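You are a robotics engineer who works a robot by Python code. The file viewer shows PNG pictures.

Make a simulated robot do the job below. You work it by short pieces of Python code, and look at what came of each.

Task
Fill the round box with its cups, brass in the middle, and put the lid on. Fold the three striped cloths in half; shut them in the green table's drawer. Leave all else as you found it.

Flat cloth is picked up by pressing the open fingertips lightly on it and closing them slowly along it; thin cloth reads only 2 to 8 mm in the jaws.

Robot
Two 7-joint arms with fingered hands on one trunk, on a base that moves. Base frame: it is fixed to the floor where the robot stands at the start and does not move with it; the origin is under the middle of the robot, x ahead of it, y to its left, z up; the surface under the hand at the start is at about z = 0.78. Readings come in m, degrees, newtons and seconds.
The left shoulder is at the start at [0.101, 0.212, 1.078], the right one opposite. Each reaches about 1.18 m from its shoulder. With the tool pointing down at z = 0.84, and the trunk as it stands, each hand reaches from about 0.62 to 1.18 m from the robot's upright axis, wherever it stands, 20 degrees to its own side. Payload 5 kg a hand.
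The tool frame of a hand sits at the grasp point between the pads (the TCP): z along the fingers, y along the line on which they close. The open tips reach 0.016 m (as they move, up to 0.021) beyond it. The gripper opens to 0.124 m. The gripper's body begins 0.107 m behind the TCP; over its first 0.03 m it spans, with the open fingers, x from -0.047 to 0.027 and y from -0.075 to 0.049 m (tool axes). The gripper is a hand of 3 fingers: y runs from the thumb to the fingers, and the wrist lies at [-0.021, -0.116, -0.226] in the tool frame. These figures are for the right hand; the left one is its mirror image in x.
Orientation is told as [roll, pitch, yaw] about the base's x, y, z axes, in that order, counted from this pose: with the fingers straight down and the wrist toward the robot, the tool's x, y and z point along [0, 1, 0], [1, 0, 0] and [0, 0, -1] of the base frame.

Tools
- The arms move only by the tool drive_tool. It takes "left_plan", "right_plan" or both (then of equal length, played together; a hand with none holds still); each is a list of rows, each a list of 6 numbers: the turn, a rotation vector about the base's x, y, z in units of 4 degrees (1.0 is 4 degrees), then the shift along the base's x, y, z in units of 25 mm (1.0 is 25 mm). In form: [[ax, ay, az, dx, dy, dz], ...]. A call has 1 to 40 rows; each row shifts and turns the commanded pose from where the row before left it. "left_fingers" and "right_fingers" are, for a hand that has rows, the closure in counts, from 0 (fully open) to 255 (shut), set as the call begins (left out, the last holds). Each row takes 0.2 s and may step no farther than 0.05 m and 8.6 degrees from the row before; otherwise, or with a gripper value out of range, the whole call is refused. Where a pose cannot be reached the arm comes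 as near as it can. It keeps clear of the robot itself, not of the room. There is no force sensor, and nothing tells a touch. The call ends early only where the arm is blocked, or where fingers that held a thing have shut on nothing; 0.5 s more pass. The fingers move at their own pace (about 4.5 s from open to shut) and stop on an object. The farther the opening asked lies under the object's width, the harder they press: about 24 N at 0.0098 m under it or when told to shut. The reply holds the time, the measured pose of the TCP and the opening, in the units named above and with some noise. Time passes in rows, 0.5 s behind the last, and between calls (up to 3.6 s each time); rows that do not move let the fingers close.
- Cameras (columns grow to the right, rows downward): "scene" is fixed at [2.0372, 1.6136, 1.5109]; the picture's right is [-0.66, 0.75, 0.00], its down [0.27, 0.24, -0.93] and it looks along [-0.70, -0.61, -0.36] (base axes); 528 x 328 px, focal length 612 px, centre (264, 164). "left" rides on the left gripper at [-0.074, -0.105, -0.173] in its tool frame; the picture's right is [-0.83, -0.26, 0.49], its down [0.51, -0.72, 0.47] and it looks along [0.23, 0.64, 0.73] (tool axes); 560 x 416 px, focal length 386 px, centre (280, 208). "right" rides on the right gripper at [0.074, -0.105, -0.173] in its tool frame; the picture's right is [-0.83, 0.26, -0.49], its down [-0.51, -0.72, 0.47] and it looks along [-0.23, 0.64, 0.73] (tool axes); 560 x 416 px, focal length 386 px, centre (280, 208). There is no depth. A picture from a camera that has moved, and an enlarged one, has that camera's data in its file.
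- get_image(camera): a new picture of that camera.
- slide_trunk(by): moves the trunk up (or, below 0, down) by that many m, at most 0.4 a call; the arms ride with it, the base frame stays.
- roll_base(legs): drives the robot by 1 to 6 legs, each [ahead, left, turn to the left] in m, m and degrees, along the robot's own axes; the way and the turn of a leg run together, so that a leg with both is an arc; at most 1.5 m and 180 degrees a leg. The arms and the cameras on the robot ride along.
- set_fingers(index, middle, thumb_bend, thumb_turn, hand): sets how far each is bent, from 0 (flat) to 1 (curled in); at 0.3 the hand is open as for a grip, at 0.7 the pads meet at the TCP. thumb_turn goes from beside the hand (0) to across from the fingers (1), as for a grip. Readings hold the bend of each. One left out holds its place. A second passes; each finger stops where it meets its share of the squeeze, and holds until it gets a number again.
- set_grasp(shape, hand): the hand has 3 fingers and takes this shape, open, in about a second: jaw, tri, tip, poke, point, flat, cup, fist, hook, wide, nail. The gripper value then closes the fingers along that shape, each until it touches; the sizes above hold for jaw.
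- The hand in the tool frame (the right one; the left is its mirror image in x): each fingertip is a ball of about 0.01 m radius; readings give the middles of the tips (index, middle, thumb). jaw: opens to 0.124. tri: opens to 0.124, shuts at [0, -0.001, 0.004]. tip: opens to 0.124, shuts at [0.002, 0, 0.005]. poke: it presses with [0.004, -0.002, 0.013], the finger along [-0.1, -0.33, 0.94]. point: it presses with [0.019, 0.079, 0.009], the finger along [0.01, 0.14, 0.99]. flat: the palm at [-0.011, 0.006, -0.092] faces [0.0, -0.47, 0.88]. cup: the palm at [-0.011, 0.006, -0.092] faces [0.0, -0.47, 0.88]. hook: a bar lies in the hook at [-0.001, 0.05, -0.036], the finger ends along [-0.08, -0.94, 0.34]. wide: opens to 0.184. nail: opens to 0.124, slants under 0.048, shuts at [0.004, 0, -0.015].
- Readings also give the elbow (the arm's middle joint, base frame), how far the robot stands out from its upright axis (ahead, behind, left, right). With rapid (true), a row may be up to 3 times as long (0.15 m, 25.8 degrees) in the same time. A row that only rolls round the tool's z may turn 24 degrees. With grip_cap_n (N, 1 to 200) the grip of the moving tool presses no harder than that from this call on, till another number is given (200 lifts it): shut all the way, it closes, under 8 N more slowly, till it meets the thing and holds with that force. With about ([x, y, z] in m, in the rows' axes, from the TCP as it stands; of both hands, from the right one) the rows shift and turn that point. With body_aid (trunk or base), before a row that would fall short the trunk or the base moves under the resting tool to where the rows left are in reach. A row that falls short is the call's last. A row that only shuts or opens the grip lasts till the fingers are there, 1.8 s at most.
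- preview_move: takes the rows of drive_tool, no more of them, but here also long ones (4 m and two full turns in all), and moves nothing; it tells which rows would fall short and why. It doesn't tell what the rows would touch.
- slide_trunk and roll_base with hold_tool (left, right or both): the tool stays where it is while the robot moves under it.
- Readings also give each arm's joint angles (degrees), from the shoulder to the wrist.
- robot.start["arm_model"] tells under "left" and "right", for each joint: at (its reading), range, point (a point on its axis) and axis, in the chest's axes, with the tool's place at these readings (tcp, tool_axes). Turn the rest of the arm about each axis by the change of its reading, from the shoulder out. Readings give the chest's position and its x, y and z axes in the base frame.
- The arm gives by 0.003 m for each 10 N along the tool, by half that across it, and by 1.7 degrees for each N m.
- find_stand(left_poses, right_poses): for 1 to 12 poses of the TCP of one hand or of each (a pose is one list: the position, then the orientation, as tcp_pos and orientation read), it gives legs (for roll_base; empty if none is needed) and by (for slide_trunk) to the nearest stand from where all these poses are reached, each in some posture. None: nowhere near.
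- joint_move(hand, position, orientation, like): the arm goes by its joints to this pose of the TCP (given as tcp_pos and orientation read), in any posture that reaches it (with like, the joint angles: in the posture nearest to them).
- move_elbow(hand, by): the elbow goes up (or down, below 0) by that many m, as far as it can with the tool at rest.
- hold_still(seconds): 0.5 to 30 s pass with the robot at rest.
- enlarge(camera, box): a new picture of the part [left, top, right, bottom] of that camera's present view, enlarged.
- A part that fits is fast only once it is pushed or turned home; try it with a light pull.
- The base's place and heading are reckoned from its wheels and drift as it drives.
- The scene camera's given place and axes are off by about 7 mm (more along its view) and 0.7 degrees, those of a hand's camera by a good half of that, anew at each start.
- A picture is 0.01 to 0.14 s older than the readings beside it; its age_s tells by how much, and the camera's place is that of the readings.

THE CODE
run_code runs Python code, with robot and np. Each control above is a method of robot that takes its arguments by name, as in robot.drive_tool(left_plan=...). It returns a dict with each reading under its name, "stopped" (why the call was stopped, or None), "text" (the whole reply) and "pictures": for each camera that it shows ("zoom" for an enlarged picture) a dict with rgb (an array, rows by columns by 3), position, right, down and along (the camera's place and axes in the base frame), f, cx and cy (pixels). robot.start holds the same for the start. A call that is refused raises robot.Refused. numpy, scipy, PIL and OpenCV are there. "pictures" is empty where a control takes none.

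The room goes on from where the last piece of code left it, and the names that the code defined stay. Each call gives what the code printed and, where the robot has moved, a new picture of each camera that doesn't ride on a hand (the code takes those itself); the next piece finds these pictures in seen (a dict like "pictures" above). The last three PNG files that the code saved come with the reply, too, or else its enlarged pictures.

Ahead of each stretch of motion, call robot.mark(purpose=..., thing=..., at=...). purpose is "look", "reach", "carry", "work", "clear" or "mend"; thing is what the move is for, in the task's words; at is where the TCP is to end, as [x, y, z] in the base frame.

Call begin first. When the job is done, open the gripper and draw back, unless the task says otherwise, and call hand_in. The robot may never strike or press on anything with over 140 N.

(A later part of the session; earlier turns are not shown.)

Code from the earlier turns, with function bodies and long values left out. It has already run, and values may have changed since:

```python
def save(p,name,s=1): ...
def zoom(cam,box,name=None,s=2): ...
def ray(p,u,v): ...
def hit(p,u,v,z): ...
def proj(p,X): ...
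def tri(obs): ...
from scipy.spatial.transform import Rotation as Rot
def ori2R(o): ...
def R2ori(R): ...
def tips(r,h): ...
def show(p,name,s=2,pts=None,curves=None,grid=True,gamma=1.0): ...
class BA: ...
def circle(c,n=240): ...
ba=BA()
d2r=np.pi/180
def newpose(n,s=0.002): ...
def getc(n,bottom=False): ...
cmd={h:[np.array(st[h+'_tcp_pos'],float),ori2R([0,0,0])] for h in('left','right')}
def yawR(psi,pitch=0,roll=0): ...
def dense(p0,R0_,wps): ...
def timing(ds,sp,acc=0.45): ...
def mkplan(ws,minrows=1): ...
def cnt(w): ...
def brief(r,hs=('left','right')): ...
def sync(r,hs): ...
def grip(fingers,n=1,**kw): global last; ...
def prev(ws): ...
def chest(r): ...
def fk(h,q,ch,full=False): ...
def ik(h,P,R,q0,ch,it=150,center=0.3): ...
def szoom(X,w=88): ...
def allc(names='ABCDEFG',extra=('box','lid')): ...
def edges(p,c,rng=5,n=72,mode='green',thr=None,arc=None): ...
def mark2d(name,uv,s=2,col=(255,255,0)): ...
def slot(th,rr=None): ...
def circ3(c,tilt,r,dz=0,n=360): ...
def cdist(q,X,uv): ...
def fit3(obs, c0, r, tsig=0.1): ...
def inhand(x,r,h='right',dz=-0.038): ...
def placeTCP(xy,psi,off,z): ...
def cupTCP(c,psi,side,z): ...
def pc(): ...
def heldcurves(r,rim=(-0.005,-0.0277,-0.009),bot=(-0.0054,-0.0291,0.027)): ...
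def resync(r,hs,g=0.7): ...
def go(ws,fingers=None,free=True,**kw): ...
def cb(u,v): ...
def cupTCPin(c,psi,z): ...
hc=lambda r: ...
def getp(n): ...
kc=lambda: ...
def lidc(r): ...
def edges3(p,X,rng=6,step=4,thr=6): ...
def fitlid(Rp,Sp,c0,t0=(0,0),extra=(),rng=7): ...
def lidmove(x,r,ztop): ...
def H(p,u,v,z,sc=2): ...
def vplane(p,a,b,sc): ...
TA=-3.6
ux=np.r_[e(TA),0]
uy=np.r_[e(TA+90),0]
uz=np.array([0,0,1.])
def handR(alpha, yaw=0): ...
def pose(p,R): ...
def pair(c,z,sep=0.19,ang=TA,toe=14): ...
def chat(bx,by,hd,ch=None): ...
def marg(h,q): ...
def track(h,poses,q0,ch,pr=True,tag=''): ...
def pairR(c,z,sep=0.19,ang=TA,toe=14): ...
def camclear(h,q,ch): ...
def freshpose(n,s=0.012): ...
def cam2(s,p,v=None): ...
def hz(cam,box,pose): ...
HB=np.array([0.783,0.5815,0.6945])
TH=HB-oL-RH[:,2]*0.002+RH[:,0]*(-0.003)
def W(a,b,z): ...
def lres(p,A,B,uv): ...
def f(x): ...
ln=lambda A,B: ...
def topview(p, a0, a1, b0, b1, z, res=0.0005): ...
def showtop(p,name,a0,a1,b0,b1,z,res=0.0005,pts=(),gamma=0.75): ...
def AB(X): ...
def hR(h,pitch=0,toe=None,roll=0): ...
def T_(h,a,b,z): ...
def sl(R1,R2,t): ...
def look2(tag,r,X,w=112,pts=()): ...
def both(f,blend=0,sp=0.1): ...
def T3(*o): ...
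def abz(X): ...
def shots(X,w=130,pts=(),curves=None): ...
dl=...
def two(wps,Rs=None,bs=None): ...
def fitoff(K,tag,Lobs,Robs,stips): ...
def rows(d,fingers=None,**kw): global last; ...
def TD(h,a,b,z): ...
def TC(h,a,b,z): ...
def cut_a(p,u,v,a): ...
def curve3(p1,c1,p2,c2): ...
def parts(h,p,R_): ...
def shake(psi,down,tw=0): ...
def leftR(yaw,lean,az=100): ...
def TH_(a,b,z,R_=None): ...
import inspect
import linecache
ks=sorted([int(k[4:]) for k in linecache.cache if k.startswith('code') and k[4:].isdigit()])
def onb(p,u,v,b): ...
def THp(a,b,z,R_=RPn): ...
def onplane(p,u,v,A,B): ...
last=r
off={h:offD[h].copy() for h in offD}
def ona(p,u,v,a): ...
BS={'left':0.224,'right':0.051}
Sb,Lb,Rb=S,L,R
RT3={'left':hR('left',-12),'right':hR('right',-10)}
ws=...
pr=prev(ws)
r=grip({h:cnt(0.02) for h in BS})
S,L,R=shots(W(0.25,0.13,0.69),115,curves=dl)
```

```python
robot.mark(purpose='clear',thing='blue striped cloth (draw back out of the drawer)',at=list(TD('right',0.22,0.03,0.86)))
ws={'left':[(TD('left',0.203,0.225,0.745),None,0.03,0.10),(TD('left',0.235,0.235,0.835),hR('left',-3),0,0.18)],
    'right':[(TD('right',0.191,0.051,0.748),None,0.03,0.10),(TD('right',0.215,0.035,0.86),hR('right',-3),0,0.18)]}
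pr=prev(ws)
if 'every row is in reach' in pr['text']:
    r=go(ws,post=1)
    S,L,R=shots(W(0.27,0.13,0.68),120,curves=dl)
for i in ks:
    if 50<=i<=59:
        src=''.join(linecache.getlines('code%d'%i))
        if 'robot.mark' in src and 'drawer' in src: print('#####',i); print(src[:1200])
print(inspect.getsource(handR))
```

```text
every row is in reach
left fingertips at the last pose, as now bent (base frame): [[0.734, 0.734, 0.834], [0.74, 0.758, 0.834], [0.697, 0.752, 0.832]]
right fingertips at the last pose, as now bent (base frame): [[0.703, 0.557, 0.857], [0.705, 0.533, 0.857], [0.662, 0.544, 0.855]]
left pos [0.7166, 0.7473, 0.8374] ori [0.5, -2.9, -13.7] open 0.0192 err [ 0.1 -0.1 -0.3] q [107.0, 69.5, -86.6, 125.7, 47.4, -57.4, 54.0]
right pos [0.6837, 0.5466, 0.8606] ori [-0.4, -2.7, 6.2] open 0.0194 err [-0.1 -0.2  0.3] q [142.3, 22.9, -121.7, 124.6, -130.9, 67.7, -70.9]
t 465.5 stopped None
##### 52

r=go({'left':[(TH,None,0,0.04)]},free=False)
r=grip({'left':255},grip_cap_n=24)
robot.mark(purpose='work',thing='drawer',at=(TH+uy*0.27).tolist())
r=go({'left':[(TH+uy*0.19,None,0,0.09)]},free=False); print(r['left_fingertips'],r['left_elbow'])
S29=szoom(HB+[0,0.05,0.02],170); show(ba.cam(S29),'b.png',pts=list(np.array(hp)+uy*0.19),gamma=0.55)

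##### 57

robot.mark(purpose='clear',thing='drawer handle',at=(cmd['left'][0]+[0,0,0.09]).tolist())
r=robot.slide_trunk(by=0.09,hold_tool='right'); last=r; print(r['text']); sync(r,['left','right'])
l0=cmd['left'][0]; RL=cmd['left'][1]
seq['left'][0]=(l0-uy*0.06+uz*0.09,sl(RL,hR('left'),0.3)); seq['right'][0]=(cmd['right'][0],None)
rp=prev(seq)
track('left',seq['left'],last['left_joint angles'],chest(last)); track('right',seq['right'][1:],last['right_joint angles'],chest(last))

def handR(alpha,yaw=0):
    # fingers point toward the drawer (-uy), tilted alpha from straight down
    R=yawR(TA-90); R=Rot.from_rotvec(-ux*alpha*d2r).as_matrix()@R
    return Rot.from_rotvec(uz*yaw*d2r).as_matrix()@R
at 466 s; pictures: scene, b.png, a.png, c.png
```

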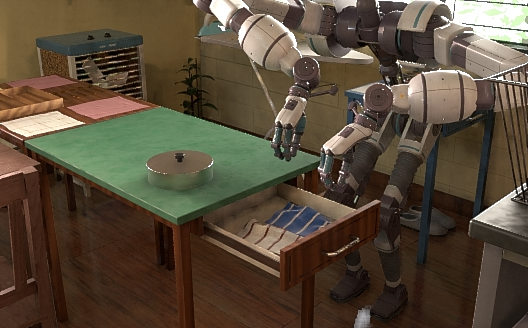

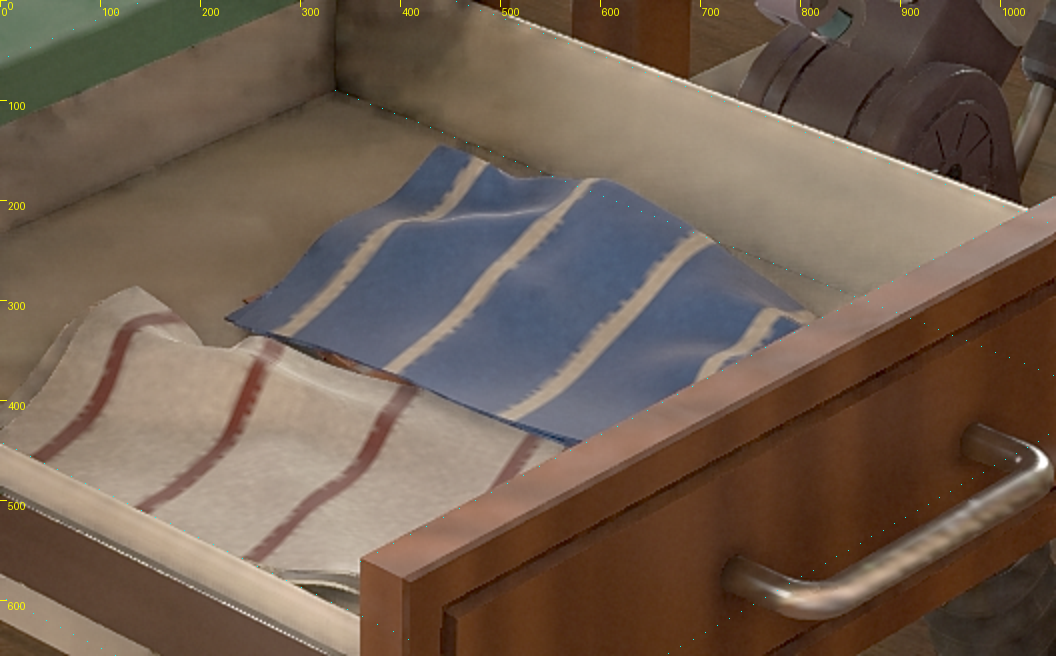

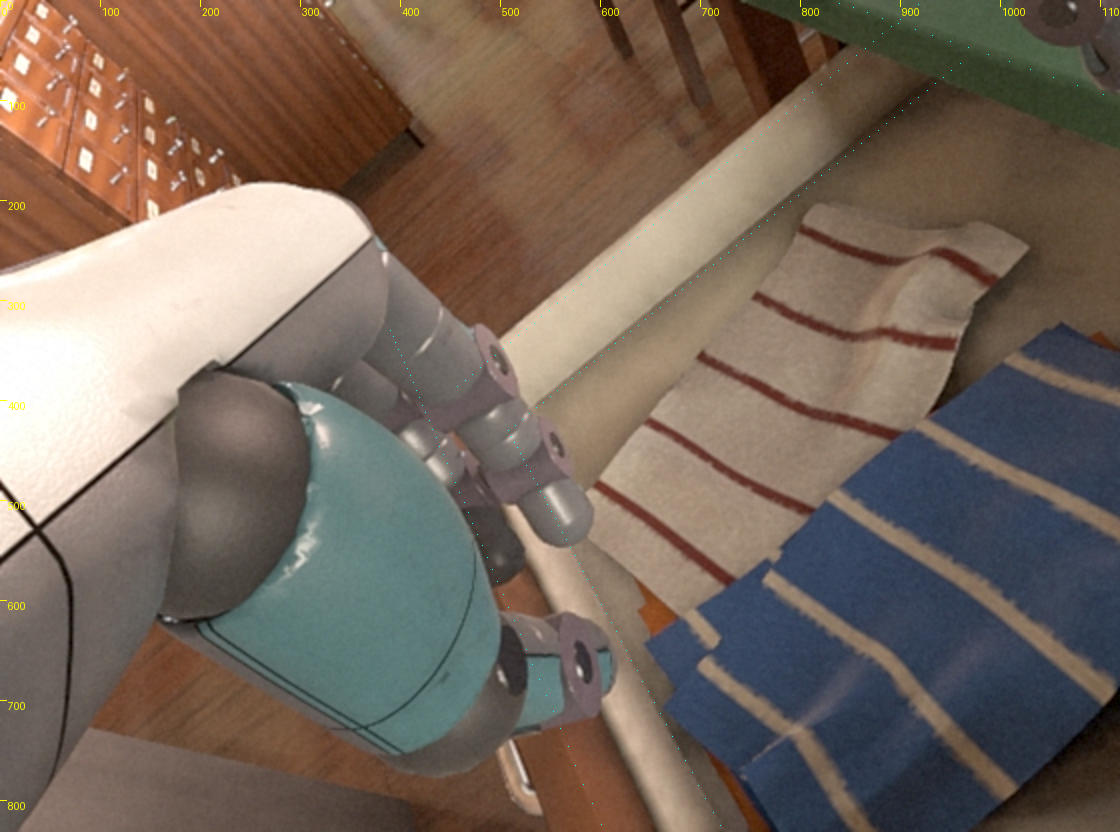

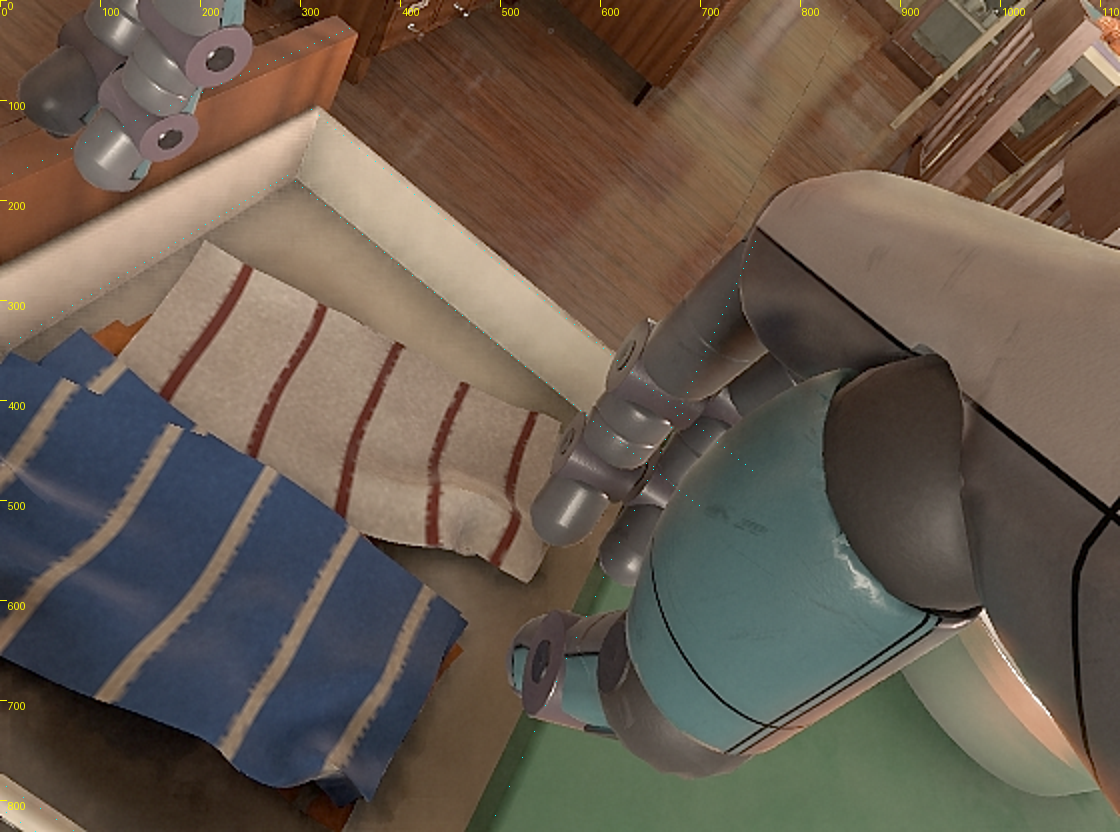

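```python
Sb,Lb,Rb=S,L,R
showtop(Rb,'a.png',0.12,0.5,-0.05,0.30,0.667,res=0.00045)
showtop(Lb,'c.png',0.12,0.5,-0.05,0.30,0.667,res=0.00045)
for nm,o in {'fold s5':[(Sb,480,158),(Rb,330,775)],'fold corner':[(Sb,440,146),(Rb,368,800)],'fold s4':[(Sb,592,180),(Rb,226,752)],'fold s3':[(Sb,703,235),(Rb,105,697)],'FR':[(Sb,224,319),(Rb,468,623),(Lb,1062,323)],'topFL':[(Lb,662,708),(Rb,8,352)],'botNL':[(Lb,645,645),(Rb,82,329)],'cream hump':[(Sb,137,287),(Lb,985,223)]}.items():
    X,er=T3(*o); print(nm,np.round(abz(X),4),er)
for nm,(p,u,v) in {'topFL':(Lb,662,708),'botNL':(Lb,645,645)}.items(): print(nm,np.round(abz(H(p,u,v,0.662)),3))
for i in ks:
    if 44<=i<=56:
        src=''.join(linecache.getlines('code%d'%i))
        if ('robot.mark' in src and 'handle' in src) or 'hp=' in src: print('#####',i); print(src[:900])
```

```text
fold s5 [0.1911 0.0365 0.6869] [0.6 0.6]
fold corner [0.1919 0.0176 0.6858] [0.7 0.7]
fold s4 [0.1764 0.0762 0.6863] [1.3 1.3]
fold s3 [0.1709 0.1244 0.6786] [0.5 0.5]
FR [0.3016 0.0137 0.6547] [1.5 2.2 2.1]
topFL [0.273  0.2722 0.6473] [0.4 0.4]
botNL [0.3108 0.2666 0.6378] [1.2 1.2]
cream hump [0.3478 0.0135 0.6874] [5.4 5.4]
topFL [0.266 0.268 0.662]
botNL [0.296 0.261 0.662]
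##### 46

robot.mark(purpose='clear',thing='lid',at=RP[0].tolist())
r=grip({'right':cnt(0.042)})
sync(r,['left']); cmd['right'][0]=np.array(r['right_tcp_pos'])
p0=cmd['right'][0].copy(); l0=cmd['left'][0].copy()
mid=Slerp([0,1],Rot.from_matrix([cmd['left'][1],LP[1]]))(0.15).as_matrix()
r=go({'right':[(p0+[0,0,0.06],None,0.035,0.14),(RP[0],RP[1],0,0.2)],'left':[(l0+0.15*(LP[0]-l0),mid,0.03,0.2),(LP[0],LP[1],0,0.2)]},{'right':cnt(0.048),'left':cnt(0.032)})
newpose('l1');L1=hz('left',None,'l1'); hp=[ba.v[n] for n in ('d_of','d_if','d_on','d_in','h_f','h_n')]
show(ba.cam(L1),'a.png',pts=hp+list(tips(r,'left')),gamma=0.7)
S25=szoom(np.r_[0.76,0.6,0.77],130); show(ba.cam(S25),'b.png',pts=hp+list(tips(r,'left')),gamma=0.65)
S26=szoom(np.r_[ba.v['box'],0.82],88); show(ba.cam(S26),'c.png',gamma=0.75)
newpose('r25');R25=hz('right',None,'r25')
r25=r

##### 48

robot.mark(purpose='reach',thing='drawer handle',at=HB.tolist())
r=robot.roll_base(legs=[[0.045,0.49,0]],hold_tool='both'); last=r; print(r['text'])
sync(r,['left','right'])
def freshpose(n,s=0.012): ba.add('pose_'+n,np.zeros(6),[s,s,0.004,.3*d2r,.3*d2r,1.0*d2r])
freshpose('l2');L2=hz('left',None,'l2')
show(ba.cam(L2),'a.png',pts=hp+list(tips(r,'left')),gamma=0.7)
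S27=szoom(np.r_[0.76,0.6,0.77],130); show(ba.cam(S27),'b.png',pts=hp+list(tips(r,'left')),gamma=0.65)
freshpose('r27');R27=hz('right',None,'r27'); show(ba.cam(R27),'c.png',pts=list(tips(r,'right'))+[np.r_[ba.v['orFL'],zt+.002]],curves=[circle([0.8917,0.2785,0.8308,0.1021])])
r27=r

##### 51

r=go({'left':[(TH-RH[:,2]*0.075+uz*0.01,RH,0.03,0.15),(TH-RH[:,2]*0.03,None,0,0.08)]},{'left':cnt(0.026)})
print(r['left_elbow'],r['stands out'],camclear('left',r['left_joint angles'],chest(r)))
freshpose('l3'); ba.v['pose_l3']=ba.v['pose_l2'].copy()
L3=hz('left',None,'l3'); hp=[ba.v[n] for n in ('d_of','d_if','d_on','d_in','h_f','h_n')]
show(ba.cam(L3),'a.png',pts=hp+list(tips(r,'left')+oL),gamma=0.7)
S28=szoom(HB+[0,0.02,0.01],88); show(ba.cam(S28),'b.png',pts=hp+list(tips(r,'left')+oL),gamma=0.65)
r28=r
at 466 s; pictures: a.png, c.png
```

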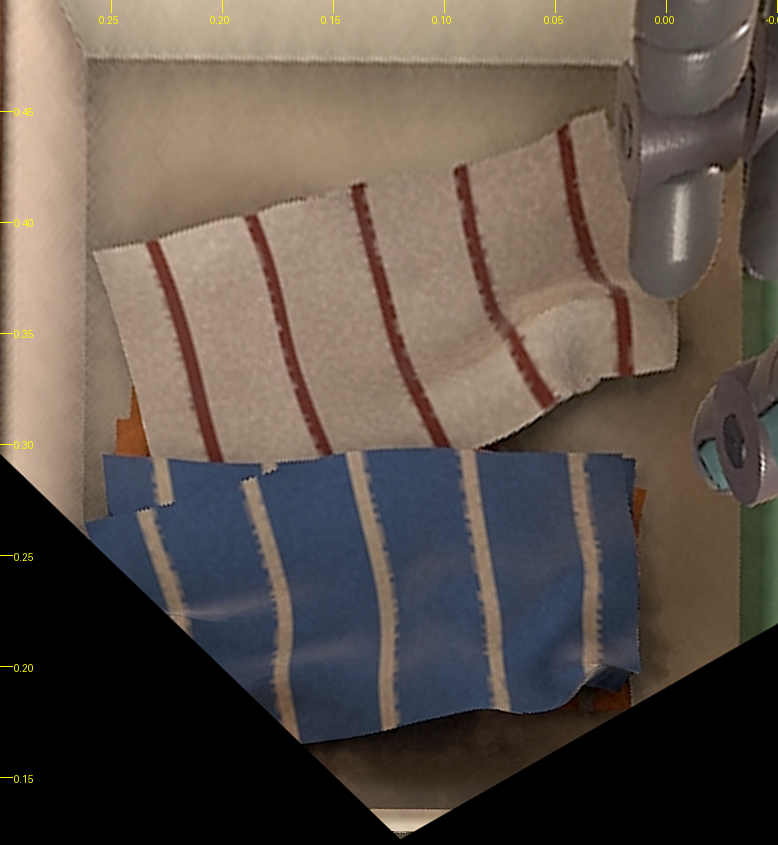

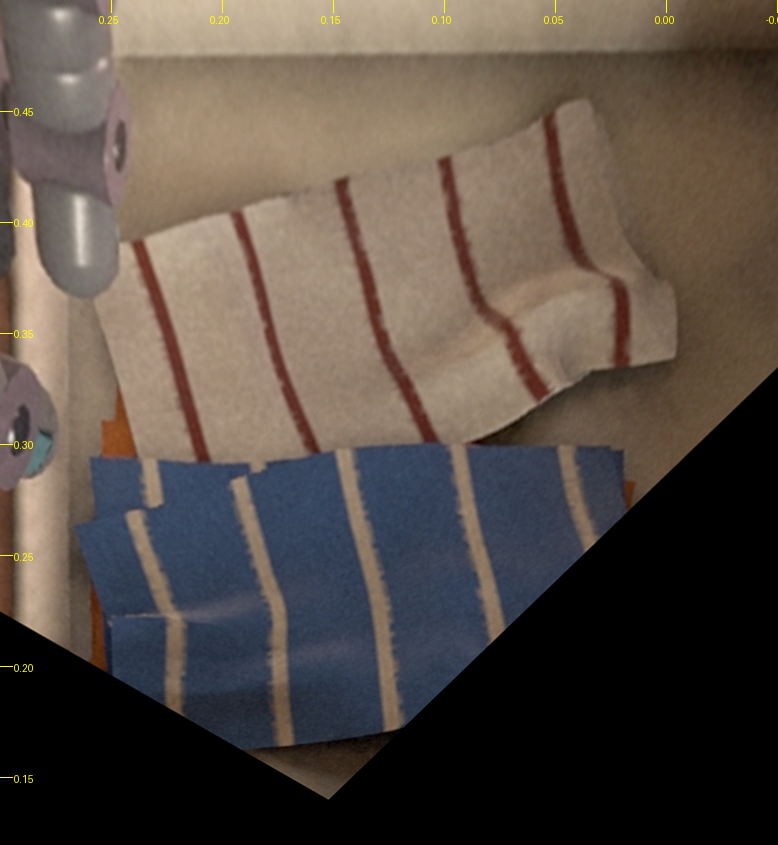

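```python
hp=[ba.v[n] for n in ('d_of','d_if','d_on','d_in','h_f','h_n')]
print([np.round(abz(x),4) for x in hp],np.round(abz(HB),4),TH)
Sh=szoom(HB+0.25*uy,100); show(ba.cam(Sh),'b.png',pts=list(np.array(hp)+0.25*uy)+[HB+0.25*uy],gamma=0.6)
TH2=TH+0.25*uy
for al,yw in ((60,8),(55,15),(50,20)):
    RHx=handR(al,yw)
    seqL=[(TD('left',0.27,0.37,0.82),sl(cmd['left'][1],RHx,0.5)),(TH2-RHx[:,2]*0.06+uz*0.01,RHx),(TH2,None),(TH2-0.16*uy,None),(TH2-0.325*uy,None),(TH2-0.325*uy-RHx[:,2]*0.08,None)]
    print('---',al,yw); pr=prev({'left':seqL})
    track('left',[(p_,RHx if R_ is None else R_) for p_,R_ in seqL],last['left_joint angles'],chest(last))
```

```text
[array([0.5166, 0.0501, 0.7516]), array([0.5176, 0.0327, 0.752 ]), array([0.0988, 0.0479, 0.7491]), array([0.0992, 0.0319, 0.7501]), array([0.3663, 0.0788, 0.6941]), array([0.25  , 0.0789, 0.6949])] [0.3084 0.0804 0.6945] [0.7758 0.5916 0.6996]
--- 60 8
every row is in reach
left fingertips at the last pose, as now bent (base frame): [[0.758, 0.571, 0.754], [0.783, 0.573, 0.755], [0.766, 0.593, 0.719]]
   left [0.76 0.88 0.82] [ 58  74 -39  96 142 -37 -68] e0.000 0 m22:j5 elbow [0.23 1.16 1.03]
   left [0.79 0.89 0.74] [  70   39  -22   40  139 -104 -102] e0.000 0 m11:j6 elbow [0.39 1.   0.88]
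   left [0.79 0.84 0.7 ] [  67   32  -14   41  129 -103 -102] e0.000 0 m11:j6 elbow [0.39 0.96 0.84]
   left [0.78 0.68 0.7 ] [ 57  24 -10  63 123 -89 -94] e0.000 0 m26:j6 elbow [0.35 0.9  0.78]
   left [0.77 0.52 0.7 ] [ 54  14 -13  73 115 -78 -90] e0.000 0 m37:j6 elbow [0.33 0.82 0.74]
   left [0.77 0.59 0.74] [ 53  18  -8  77 116 -82 -86] e0.000 0 m33:j6 elbow [0.32 0.85 0.75]
--- 55 15
every row is in reach
left fingertips at the last pose, as now bent (base frame): [[0.753, 0.564, 0.759], [0.777, 0.569, 0.759], [0.757, 0.589, 0.726]]
   left [0.76 0.88 0.82] [ 64  77 -47 100 140 -31 -64] e0.000 0 m24:j5 elbow [0.23 1.17 1.06]
   left [0.78 0.89 0.74] [ 62  45 -21  56 142 -89 -99] e0.000 0 m22:j5 elbow [0.33 1.04 0.87]
   left [0.79 0.84 0.7 ] [ 59  36 -11  54 129 -91 -98] e0.000 0 m24:j6 elbow [0.34 0.98 0.83]
   left [0.78 0.68 0.7 ] [ 52  26  -9  72 120 -78 -90] e0.000 0 m36:j6 elbow [0.31 0.92 0.77]
   left [0.77 0.52 0.7 ] [ 50  16 -14  81 110 -68 -86] e0.000 0 m39:j2 elbow [0.3  0.84 0.73]
   left [0.76 0.58 0.75] [ 48  20  -8  87 111 -72 -80] e0.000 0 m43:j6 elbow [0.29 0.87 0.74]
--- 50 20
every row is in reach
left fingertips at the last pose, as now bent (base frame): [[0.75, 0.557, 0.763], [0.774, 0.564, 0.763], [0.751, 0.585, 0.732]]
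   left [0.76 0.88 0.82] [ 72  79 -56 102 135 -27 -59] e0.000 0 m28:j5 elbow [0.23 1.17 1.08]
   left [0.78 0.89 0.75] [ 58  51 -25  66 144 -77 -98] e0.000 0 m19:j5 elbow [0.3  1.07 0.89]
   left [0.79 0.84 0.7 ] [ 55  39 -13  63 129 -81 -96] e0.000 0 m34:j6 elbow [0.31 1.01 0.83]
   left [0.78 0.68 0.7 ] [ 50  30 -12  79 118 -69 -87] e0.000 0 m45:j6 elbow [0.29 0.94 0.77]
   left [0.77 0.52 0.7 ] [ 49  20 -17  87 106 -59 -80] e0.000 0 m43:j2 elbow [0.29 0.86 0.74]
   left [0.75 0.58 0.75] [ 46  24 -12  94 107 -62 -74] e0.000 0 m47:j2 elbow [0.27 0.9  0.74]
at 466 s; pictures: scene, b.png
```

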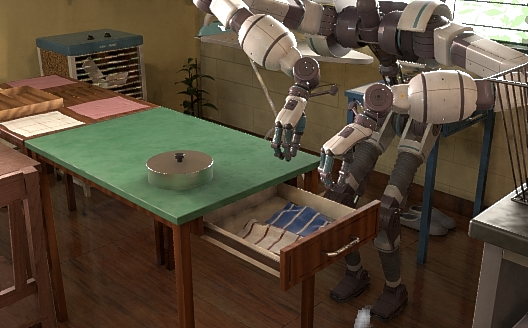

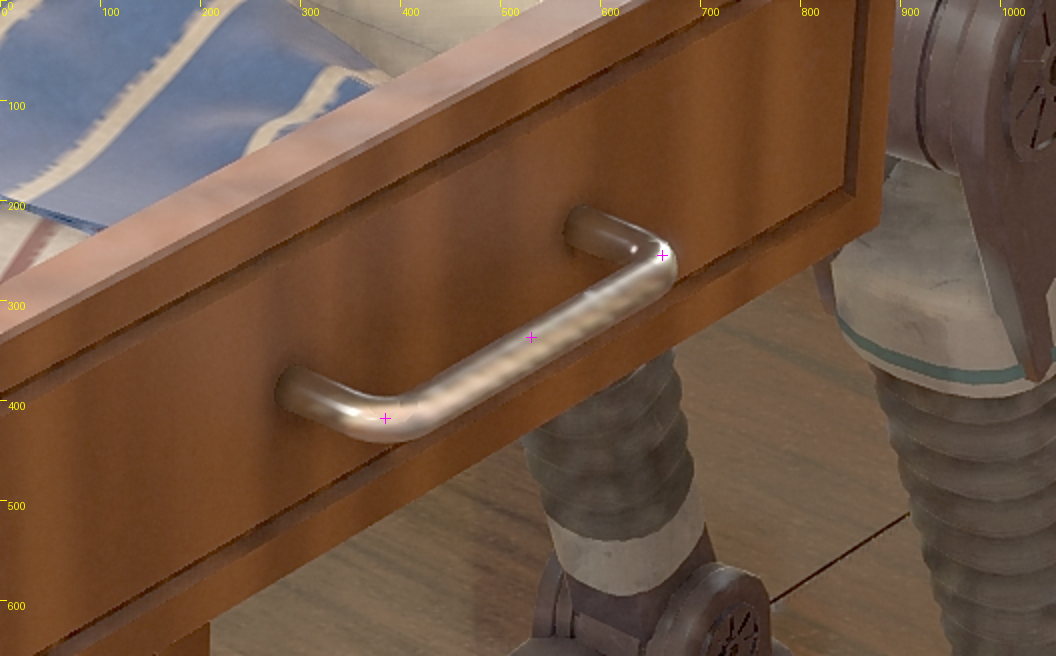

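```python
def RS(yaw,tilt): return Rot.from_rotvec(-ux*tilt*d2r).as_matrix()@yawR(TA+yaw)
print(RS(-10,40)[:,2])
for yaw,tilt in ((-10,30),(-10,55),(-30,40),(-45,40),(-60,35)):
    Rx=RS(yaw,tilt)
    P0=TD('left',0.308,0.335,0.693)
    seqL=[(TD('left',0.27,0.36,0.81),sl(cmd['left'][1],Rx,0.6)),(P0+uy*0.04+uz*0.005,Rx),(P0-0.16*uy,Rx),(P0-0.32*uy,Rx),(P0-0.22*uy+0.1*uz,Rx)]
    print('---',yaw,tilt,parts('left',seqL[3][0],Rx))
    track('left',seqL,last['left_joint angles'],chest(last))
```

```text
[-0.0404 -0.6415 -0.766 ]
--- -10 30 {'cam': array([0.192, 0.054, 0.87 ]), 'wrist': array([0.197, 0.163, 0.868]), 'thenar_out': array([0.255, 0.121, 0.782]), 'knuck_out': array([0.354, 0.086, 0.756])}
   left [0.76 0.87 0.81] [ 96  78 -78 107  85 -34  20] e0.000 0 m37:j4 elbow [0.26 1.17 1.11]
   left [0.8  0.88 0.7 ] [ 80  68 -69  88 115 -29 -12] e0.000 0 m48:j5 elbow [0.3  1.14 1.03]
   left [0.79 0.68 0.7 ] [ 86  60 -78 102  67 -24  41] e0.000 0 m42:j4 elbow [0.36 1.1  1.  ]
   left [0.78 0.52 0.7 ] [ 80  46 -71 105  42 -37  62] e0.000 0 m38:j4 elbow [0.41 1.03 0.93]
   left [0.78 0.62 0.8 ] [ 87  58 -70 110  61 -37  52] e0.000 0 m33:j4 elbow [0.37 1.09 1.01]
--- -10 55 {'cam': array([0.192, 0.125, 0.837]), 'wrist': array([0.197, 0.224, 0.789]), 'thenar_out': array([0.255, 0.148, 0.729]), 'knuck_out': array([0.354, 0.106, 0.72 ])}
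   left [0.76 0.87 0.81] [ 87  78 -71 101 115 -29  -3] e0.000 0 m43:j4 elbow [0.25 1.17 1.09]
   left [0.8  0.88 0.7 ] [ 59  59 -41  74 140 -46 -31] e0.000 0 m23:j5 elbow [0.28 1.11 0.93]
   left [0.79 0.68 0.7 ] [ 59  53 -46  92 119 -27 -10] e0.000 0 m45:j5 elbow [0.3  1.07 0.89]
   left [0.78 0.52 0.7 ] [ 74  48 -70  98  85 -10  31] e0.000 0 m46:j4 elbow [0.37 1.04 0.91]
   left [0.78 0.62 0.8 ] [ 73  58 -60 103 103 -20  18] e0.000 0 m40:j4 elbow [0.33 1.1  0.96]
--- -30 40 {'cam': array([0.18 , 0.117, 0.833]), 'wrist': array([0.218, 0.219, 0.817]), 'thenar_out': array([0.274, 0.146, 0.753]), 'knuck_out': array([0.361, 0.082, 0.754])}
   left [0.76 0.87 0.81] [ 89  78 -72 102 114 -30 -15] e0.000 0 m42:j4 elbow [0.25 1.17 1.09]
   left [0.8  0.88 0.7 ] [ 65  60 -46  74 138 -49 -51] e0.000 0 m26:j5 elbow [0.3  1.11 0.95]
   left [0.79 0.68 0.7 ] [ 65  54 -51  91 117 -31 -29] e0.000 0 m46:j5 elbow [0.32 1.08 0.91]
   left [0.78 0.52 0.7 ] [ 75  46 -67  97  90 -19   2] e0.000 0 m46:j4 elbow [0.38 1.03 0.91]
   left [0.78 0.62 0.8 ] [ 75  56 -57 102 103 -28  -5] e0.000 0 m41:j4 elbow [0.35 1.09 0.96]
--- -45 40 {'cam': array([0.181, 0.143, 0.811]), 'wrist': array([0.241, 0.234, 0.804]), 'thenar_out': array([0.292, 0.151, 0.748]), 'knuck_out': array([0.362, 0.071, 0.763])}
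   left [0.76 0.87 0.81] [ 84  77 -66  99 124 -33 -33] e0.000 0 m40:j5 elbow [0.25 1.17 1.08]
   left [0.8  0.88 0.7 ] [ 66  55 -41  67 138 -62 -66] e0.000 0 m25:j5 elbow [0.32 1.09 0.93]
   left [0.79 0.68 0.7 ] [ 60  47 -40  86 121 -45 -49] e0.000 0 m42:j5 elbow [0.32 1.05 0.87]
   left [0.78 0.52 0.7 ] [ 64  39 -48  92 104 -34 -33] e0.000 0 m51:j4 elbow [0.35 0.99 0.84]
   left [0.78 0.62 0.8 ] [ 64  47 -38  97 108 -44 -29] e0.000 0 m46:j4 elbow [0.33 1.05 0.88]
--- -60 35 {'cam': array([0.191, 0.158, 0.804]), 'wrist': array([0.268, 0.236, 0.814]), 'thenar_out': array([0.31 , 0.147, 0.759]), 'knuck_out': array([0.36 , 0.053, 0.776])}
   left [0.76 0.87 0.81] [ 83  75 -64  98 126 -38 -45] e0.000 0 m37:j5 elbow [0.26 1.16 1.08]
   left [0.8  0.88 0.7 ] [ 70  53 -44  62 136 -72 -79] e0.000 0 m28:j5 elbow [0.34 1.07 0.93]
   left [0.79 0.68 0.7 ] [ 64  46 -41  82 122 -55 -63] e0.000 0 m42:j5 elbow [0.34 1.03 0.87]
   left [0.78 0.52 0.7 ] [ 65  37 -46  89 107 -45 -49] e0.000 0 m55:j4 elbow [0.37 0.97 0.84]
   left [0.78 0.62 0.8 ] [ 66  44 -36  93 110 -54 -45] e0.000 0 m50:j4 elbow [0.35 1.03 0.88]
at 466 s; pictures: none, as the robot has not moved
```

```python
RHx=handR(60,12)
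TH2=TD('left',0.3084,0.3304+0.001,0.6940); print(TH2,TH+0.25*uy)
RR=hR('right',-3)
ws={'left':[(TD('left',0.275,0.375,0.825),sl(cmd['left'][1],RHx,0.5),0.05,0.2),(TH2-RHx[:,2]*0.07+uz*0.004,RHx,0.015,0.15),(TH2-RHx[:,2]*0.032,None,0,0.08)],
    'right':[(TD('right',0.18,-0.06,0.91),RR,0.05,0.2),(TD('right',0.135,-0.19,0.945),None,0.015,0.15),(TD('right',0.125,-0.22,0.95),None,0,0.08)]}
pr=prev({'left':ws['left']+[(TH2,None),(TH2-0.325*uy,None)],'right':ws['right']+[ws['right'][-1]]*2})
if 'every row is in reach' in pr['text']:
    robot.mark(purpose='reach',thing='drawer handle',at=list(TH2))
    r=go(ws,{'left':cnt(0.028),'right':0},minrows=16,post=1)
    print(r['left_elbow'],r['stands out'],r['left_opening'],r['right_opening'])
    P2=list(np.array(hp)+0.25*uy)+[HB+0.25*uy]
    S=szoom(HB+0.27*uy+0.01*uz,100); show(ba.cam(S),'b.png',pts=P2+list(tips(r,'left')+off['left']),gamma=0.6)
    ba.v['pose_l31'][:3]=off['left']; L=hz('left',None,'l31'); show(ba.cam(L),'a.png',pts=P2+list(tips(r,'left')+off['left']),gamma=0.65)
```

```text
[0.7958 0.839  0.6967] [0.7915 0.8411 0.6996]
right hand would fall short: row 2, 3, 4, 5 (row 2: joint 4 at its end (1 is at the shoulder); short by 0.043 m and 0.0 degrees; the last pose is in reach with the trunk moved by 0.1 m; with body_aid the robot looks for a place from which the rows are in reach)
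left fingertips at the last pose, as now bent (base frame): [[0.769, 0.499, 0.712], [0.794, 0.503, 0.712], [0.775, 0.521, 0.677]]
right fingertips at the last pose, as now bent (base frame): [[0.597, 0.308, 0.946], [0.6, 0.284, 0.947], [0.557, 0.296, 0.945]]
at 466 s; pictures: scene
```

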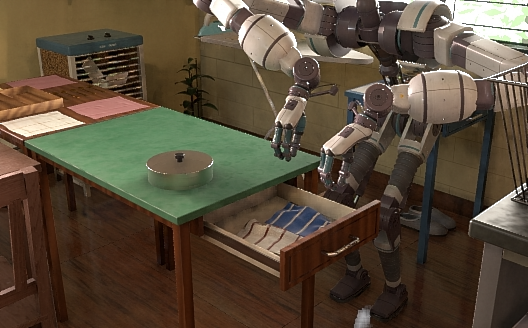

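```python
TH2=np.array([0.7935,0.8410,0.6985])
ws={'left':[(TD('left',0.275,0.375,0.825),sl(cmd['left'][1],RHx,0.5),0.05,0.2),(TH2-RHx[:,2]*0.07+uz*0.004,RHx,0.015,0.15),(TH2-RHx[:,2]*0.032,None,0,0.08)],
    'right':[(TD('right',0.21,-0.06,0.90),RR,0.05,0.2),(TD('right',0.195,-0.19,0.925),None,0.015,0.15),(TD('right',0.19,-0.22,0.93),None,0,0.08)]}
pr=prev({'left':ws['left']+[(TH2,None),(TH2-0.325*uy,None)],'right':ws['right']+[ws['right'][-1]]*2})
if 'every row is in reach' in pr['text']:
    robot.mark(purpose='reach',thing='drawer handle',at=list(TH2))
    r=go(ws,{'left':cnt(0.028),'right':0},minrows=16,post=1)
    print(r['left_elbow'],r['stands out'],r['left_opening'],r['right_opening'])
    P2=list(np.array(hp)+0.25*uy)+[HB+0.25*uy]
    S=szoom(HB+0.27*uy+0.01*uz,100); show(ba.cam(S),'b.png',pts=P2+list(tips(r,'left')+off['left']),gamma=0.6)
    ba.v['pose_l31'][:3]=off['left']; L=hz('left',None,'l31'); show(ba.cam(L),'a.png',pts=P2+list(tips(r,'left')+off['left']),gamma=0.65)
```

```text
every row is in reach
left fingertips at the last pose, as now bent (base frame): [[0.766, 0.501, 0.713], [0.791, 0.505, 0.713], [0.772, 0.523, 0.678]]
right fingertips at the last pose, as now bent (base frame): [[0.662, 0.304, 0.926], [0.664, 0.28, 0.927], [0.622, 0.292, 0.925]]
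left pos [0.7896, 0.8683, 0.7142] ori [-0.2, -59.9, -81.5] open 0.0264 err [ 0.1 -0.1 -0.3] q [66.3, 40.1, -26.5, 45.0, 144.5, -95.8, -104.7]
right pos [0.6431, 0.2937, 0.9301] ori [-0.6, -2.9, 6.3] open 0.1164 err [ 0.2 -0.2 -0.2] q [147.7, 65.1, -120.0, 139.2, -128.4, 64.9, -102.2]
t 470.3 stopped None
[0.3701, 1.0041, 0.8659] [0.78, 0.28, 0.69, 0.71] 0.0264 0.1164
at 472 s; pictures: scene, b.png, a.png
```

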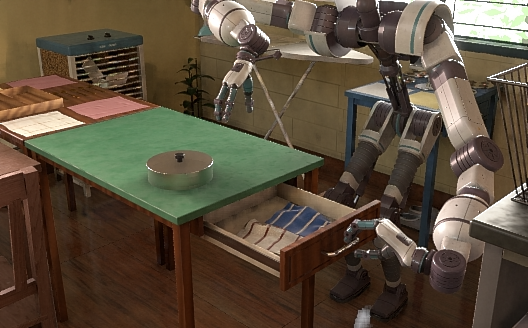

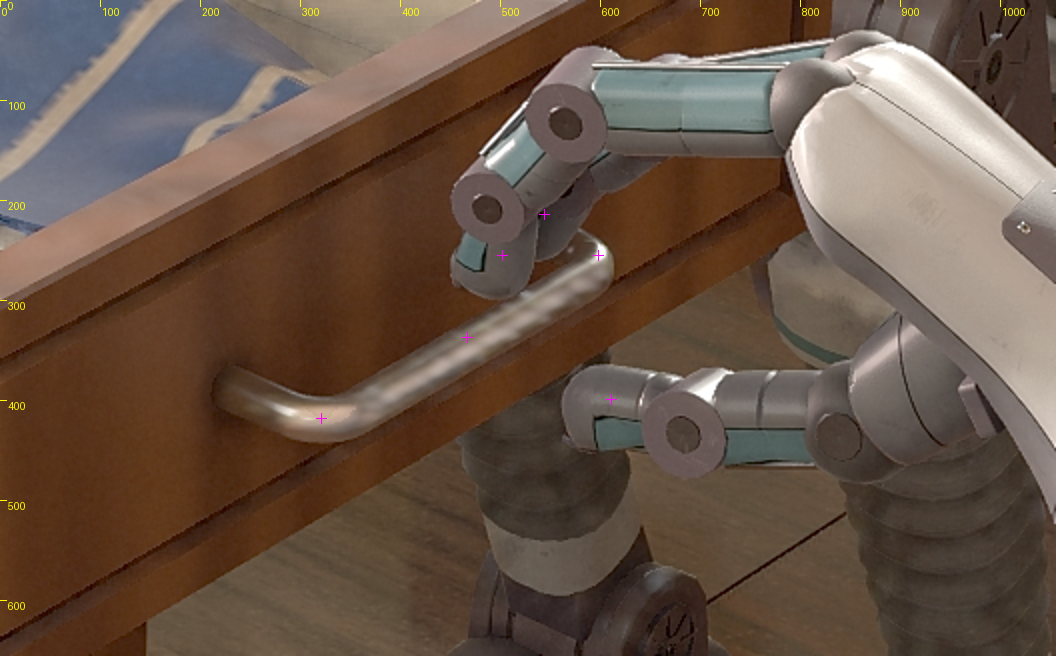

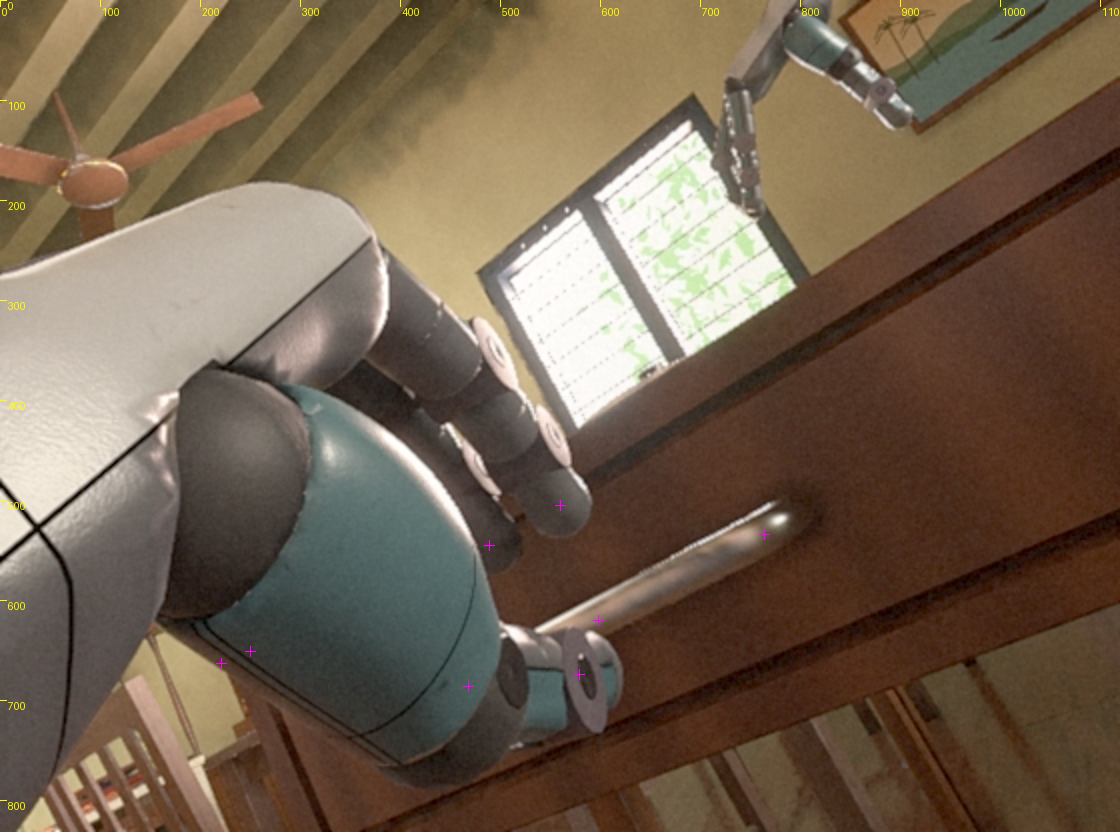

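```python
r=go({'left':[(TH2,None,0,0.05)]},free=False)
r=grip({'left':255},grip_cap_n=24)
print(r['left_opening'])
robot.mark(purpose='work',thing="green table's drawer (push it shut)",at=list(TH2-0.323*uy))
if 0.003<r['left_opening']<0.018:
    r=go({'left':[(TH2-0.295*uy,None,0,0.09)]},free=False)
    print(r['left_opening'],r['left_fingertips'],r['left_elbow'])
P3=list(np.array(hp)-0.045*uy)+[HB-0.045*uy]
S=szoom(W(0.31,0.02,0.72),170); show(ba.cam(S),'b.png',pts=P3,gamma=0.55)
L=hz('left',None,'l31'); show(ba.cam(L),'a.png',pts=P3,gamma=0.55)
```

```text
left pos [0.7939, 0.8409, 0.6987] ori [-0.2, -59.9, -81.5] open 0.0264 err [ 0.4 -0.1  0.2] q [65.6, 38.2, -26.4, 45.7, 143.3, -94.0, -105.3]
t 475.2 stopped None
left pos [0.7937, 0.8398, 0.698] ori [0.0, -59.9, -81.6] open 0.007 err [ 0.2 -1.2 -0.5] q [65.5, 38.1, -26.4, 45.8, 143.3, -93.9, -105.5]
t 477.0 stopped None
 tips [[-0.0083, 0.01, 0.005], [0.015, 0.0147, 0.004], [0.0, -0.0129, 0.0035]]
0.007
left pos [0.7749, 0.547, 0.6923] ori [0.0, -60.3, -81.6] open 0.002 err [-0.1  0.4 -6.2] q [55.5, 26.5, -28.3, 73.6, 133.7, -65.9, -98.9]
t 481.3 stopped None
!! left off by [-0.0001  0.0004 -0.0062] ["left joints allow a turn about the tool's z of: [100.0, -120.0]"]
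0.002 [[-0.009, 0.0003, 0.0015], [0.0153, 0.0024, 0.0008], [0.0013, -0.011, 0.0016]] [0.333, 0.9071, 0.7729]
at 483 s; pictures: scene, b.png, a.png
```

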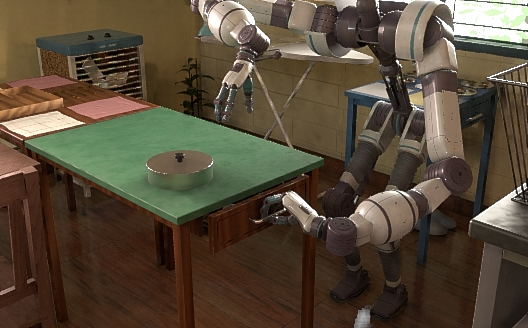

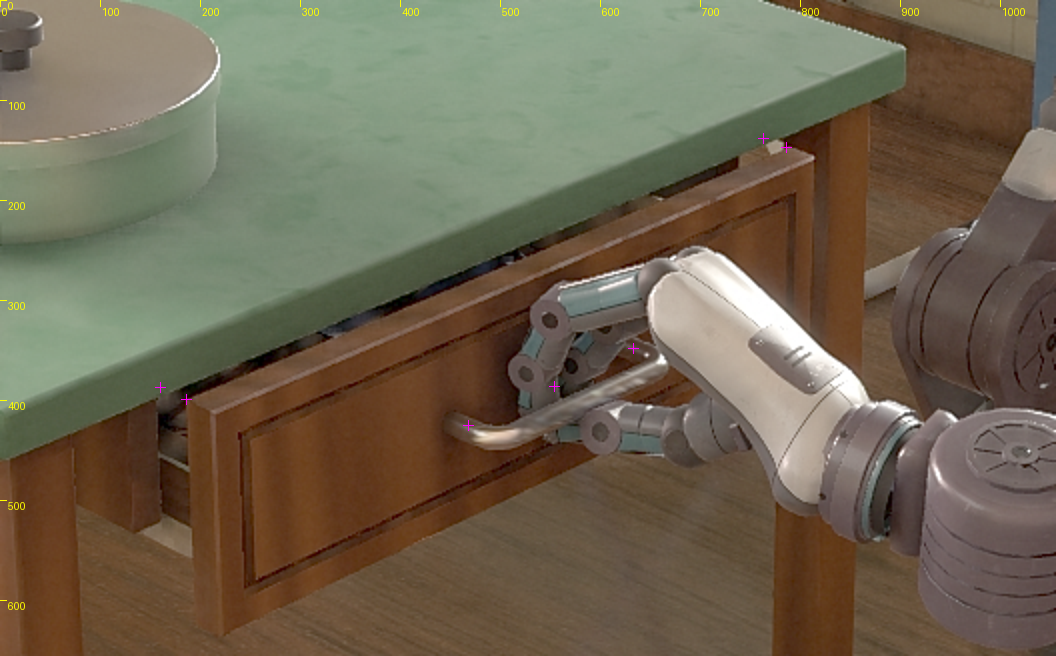

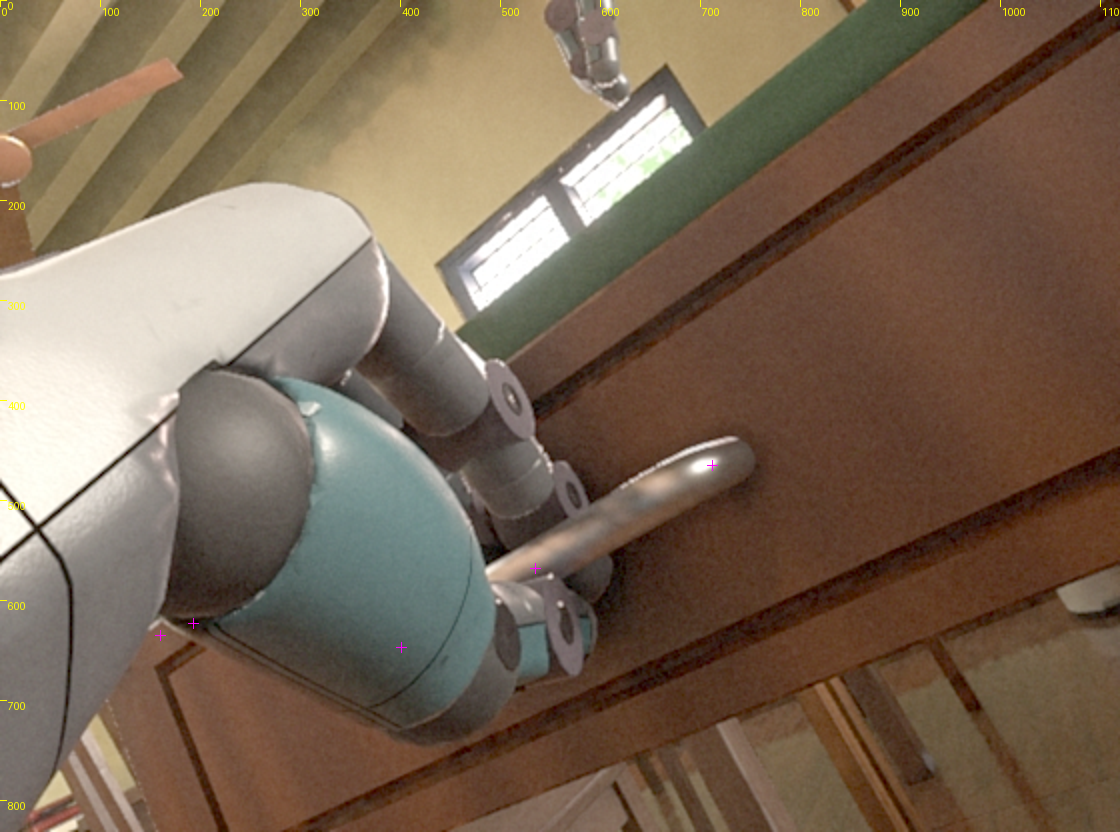

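```python
Sb=S
def onA(p,u,v,a):
    X0=abz(H(p,u,v,0.6)); X1=abz(H(p,u,v,0.9)); t=(a-X0[0])/(X1[0]-X0[0]); return np.round(X0+t*(X1-X0),4)
def onB(p,u,v,b):
    X0=abz(H(p,u,v,0.6)); X1=abz(H(p,u,v,0.9)); t=(b-X0[1])/(X1[1]-X0[1]); return np.round(X0+t*(X1-X0),4)
print('panel far top outer',onA(Sb,212,413,0.5166),'inner',onA(Sb,188,400,0.5166),'near top outer',onA(Sb,813,158,0.0988))
print('PIP',onA(Sb,549,321,0.332),'top',onA(Sb,562,282,0.325),'MCP top',onA(Sb,660,258,0.32),'hand top',onA(Sb,695,246,0.30),'DIP',onA(Sb,526,374,0.334))
print('table lower edge',onB(Sb,300,334,0.0),'upper',onB(Sb,300,293,0.0))
print('apron opening lower corner',[onA(Sb,160,522,a) for a in (0.495,0.5,0.505)])
print(np.round(abz(np.array(r['left_tcp_pos'])+off['left']),4))
S=szoom(W(0.52,0.0,0.70),88); show(ba.cam(S),'b.png',gamma=0.5)
```

```text
panel far top outer [0.5166 0.0223 0.7507] inner [0.5166 0.0059 0.7516] near top outer [0.0988 0.021  0.7486]
PIP [0.332  0.0545 0.7444] top [0.325  0.0565 0.7632] MCP top [0.32   0.1149 0.7924] hand top [0.3    0.1187 0.7933] DIP [0.334  0.0409 0.7124]
table lower edge [0.4426 0.     0.7574] upper [0.4418 0.     0.7781]
apron opening lower corner [array([ 0.495 , -0.0443,  0.6622]), array([ 0.5   , -0.0382,  0.6664]), array([ 0.505 , -0.0321,  0.6707])]
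[0.3059 0.0387 0.6896]
at 485 s; pictures: b.png
```

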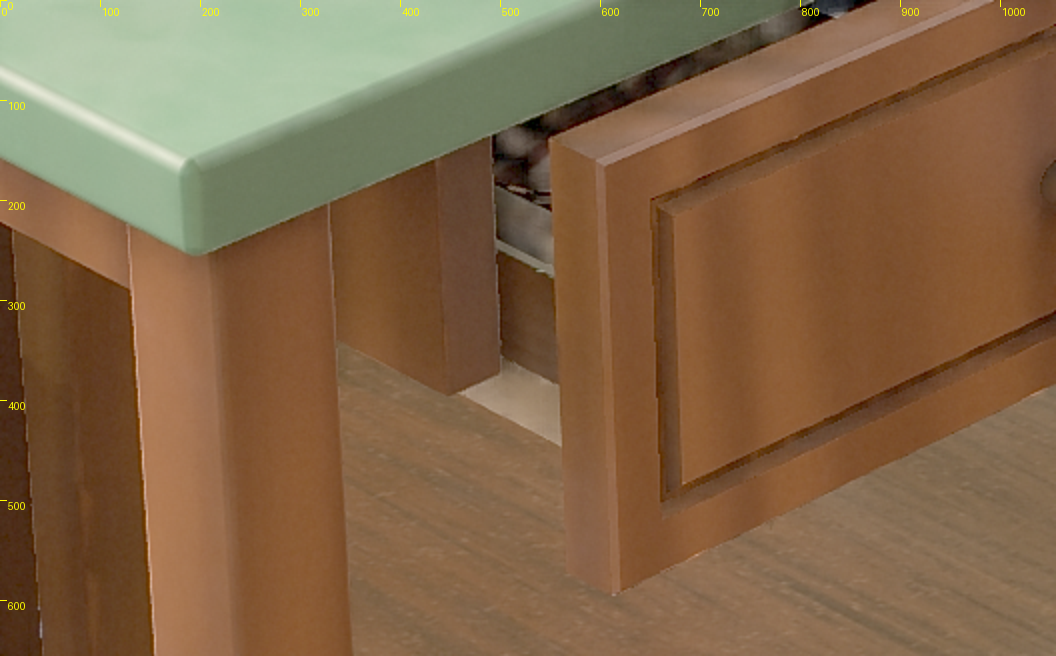

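```python
p0=cmd['left'][0].copy()
r=go({'left':[(p0-0.010*uz-0.008*uy,None,0.004,0.03),(p0-0.010*uz-0.035*uy,None,0,0.03)]},free=False)
print(r['left_opening'],r['left_fingertips'])
S=szoom(W(0.52,0.0,0.70),88); show(ba.cam(S),'b.png',gamma=0.5)
S2=szoom(W(0.31,0.02,0.72),100); show(ba.cam(S2),'a.png',gamma=0.55)
```

```text
left pos [0.7734, 0.5132, 0.6888] ori [0.4, -60.4, -81.9] open 0.0024 err [0.6 1.5 0.3] q [55.8, 24.7, -30.1, 74.0, 132.8, -63.5, -99.3]
t 488.9 stopped None
0.0024 [[-0.0084, -0.0001, 0.0015], [0.015, 0.0042, 0.0019], [0.0037, -0.0078, 0.0009]]
at 491 s; pictures: scene, b.png, a.png
```

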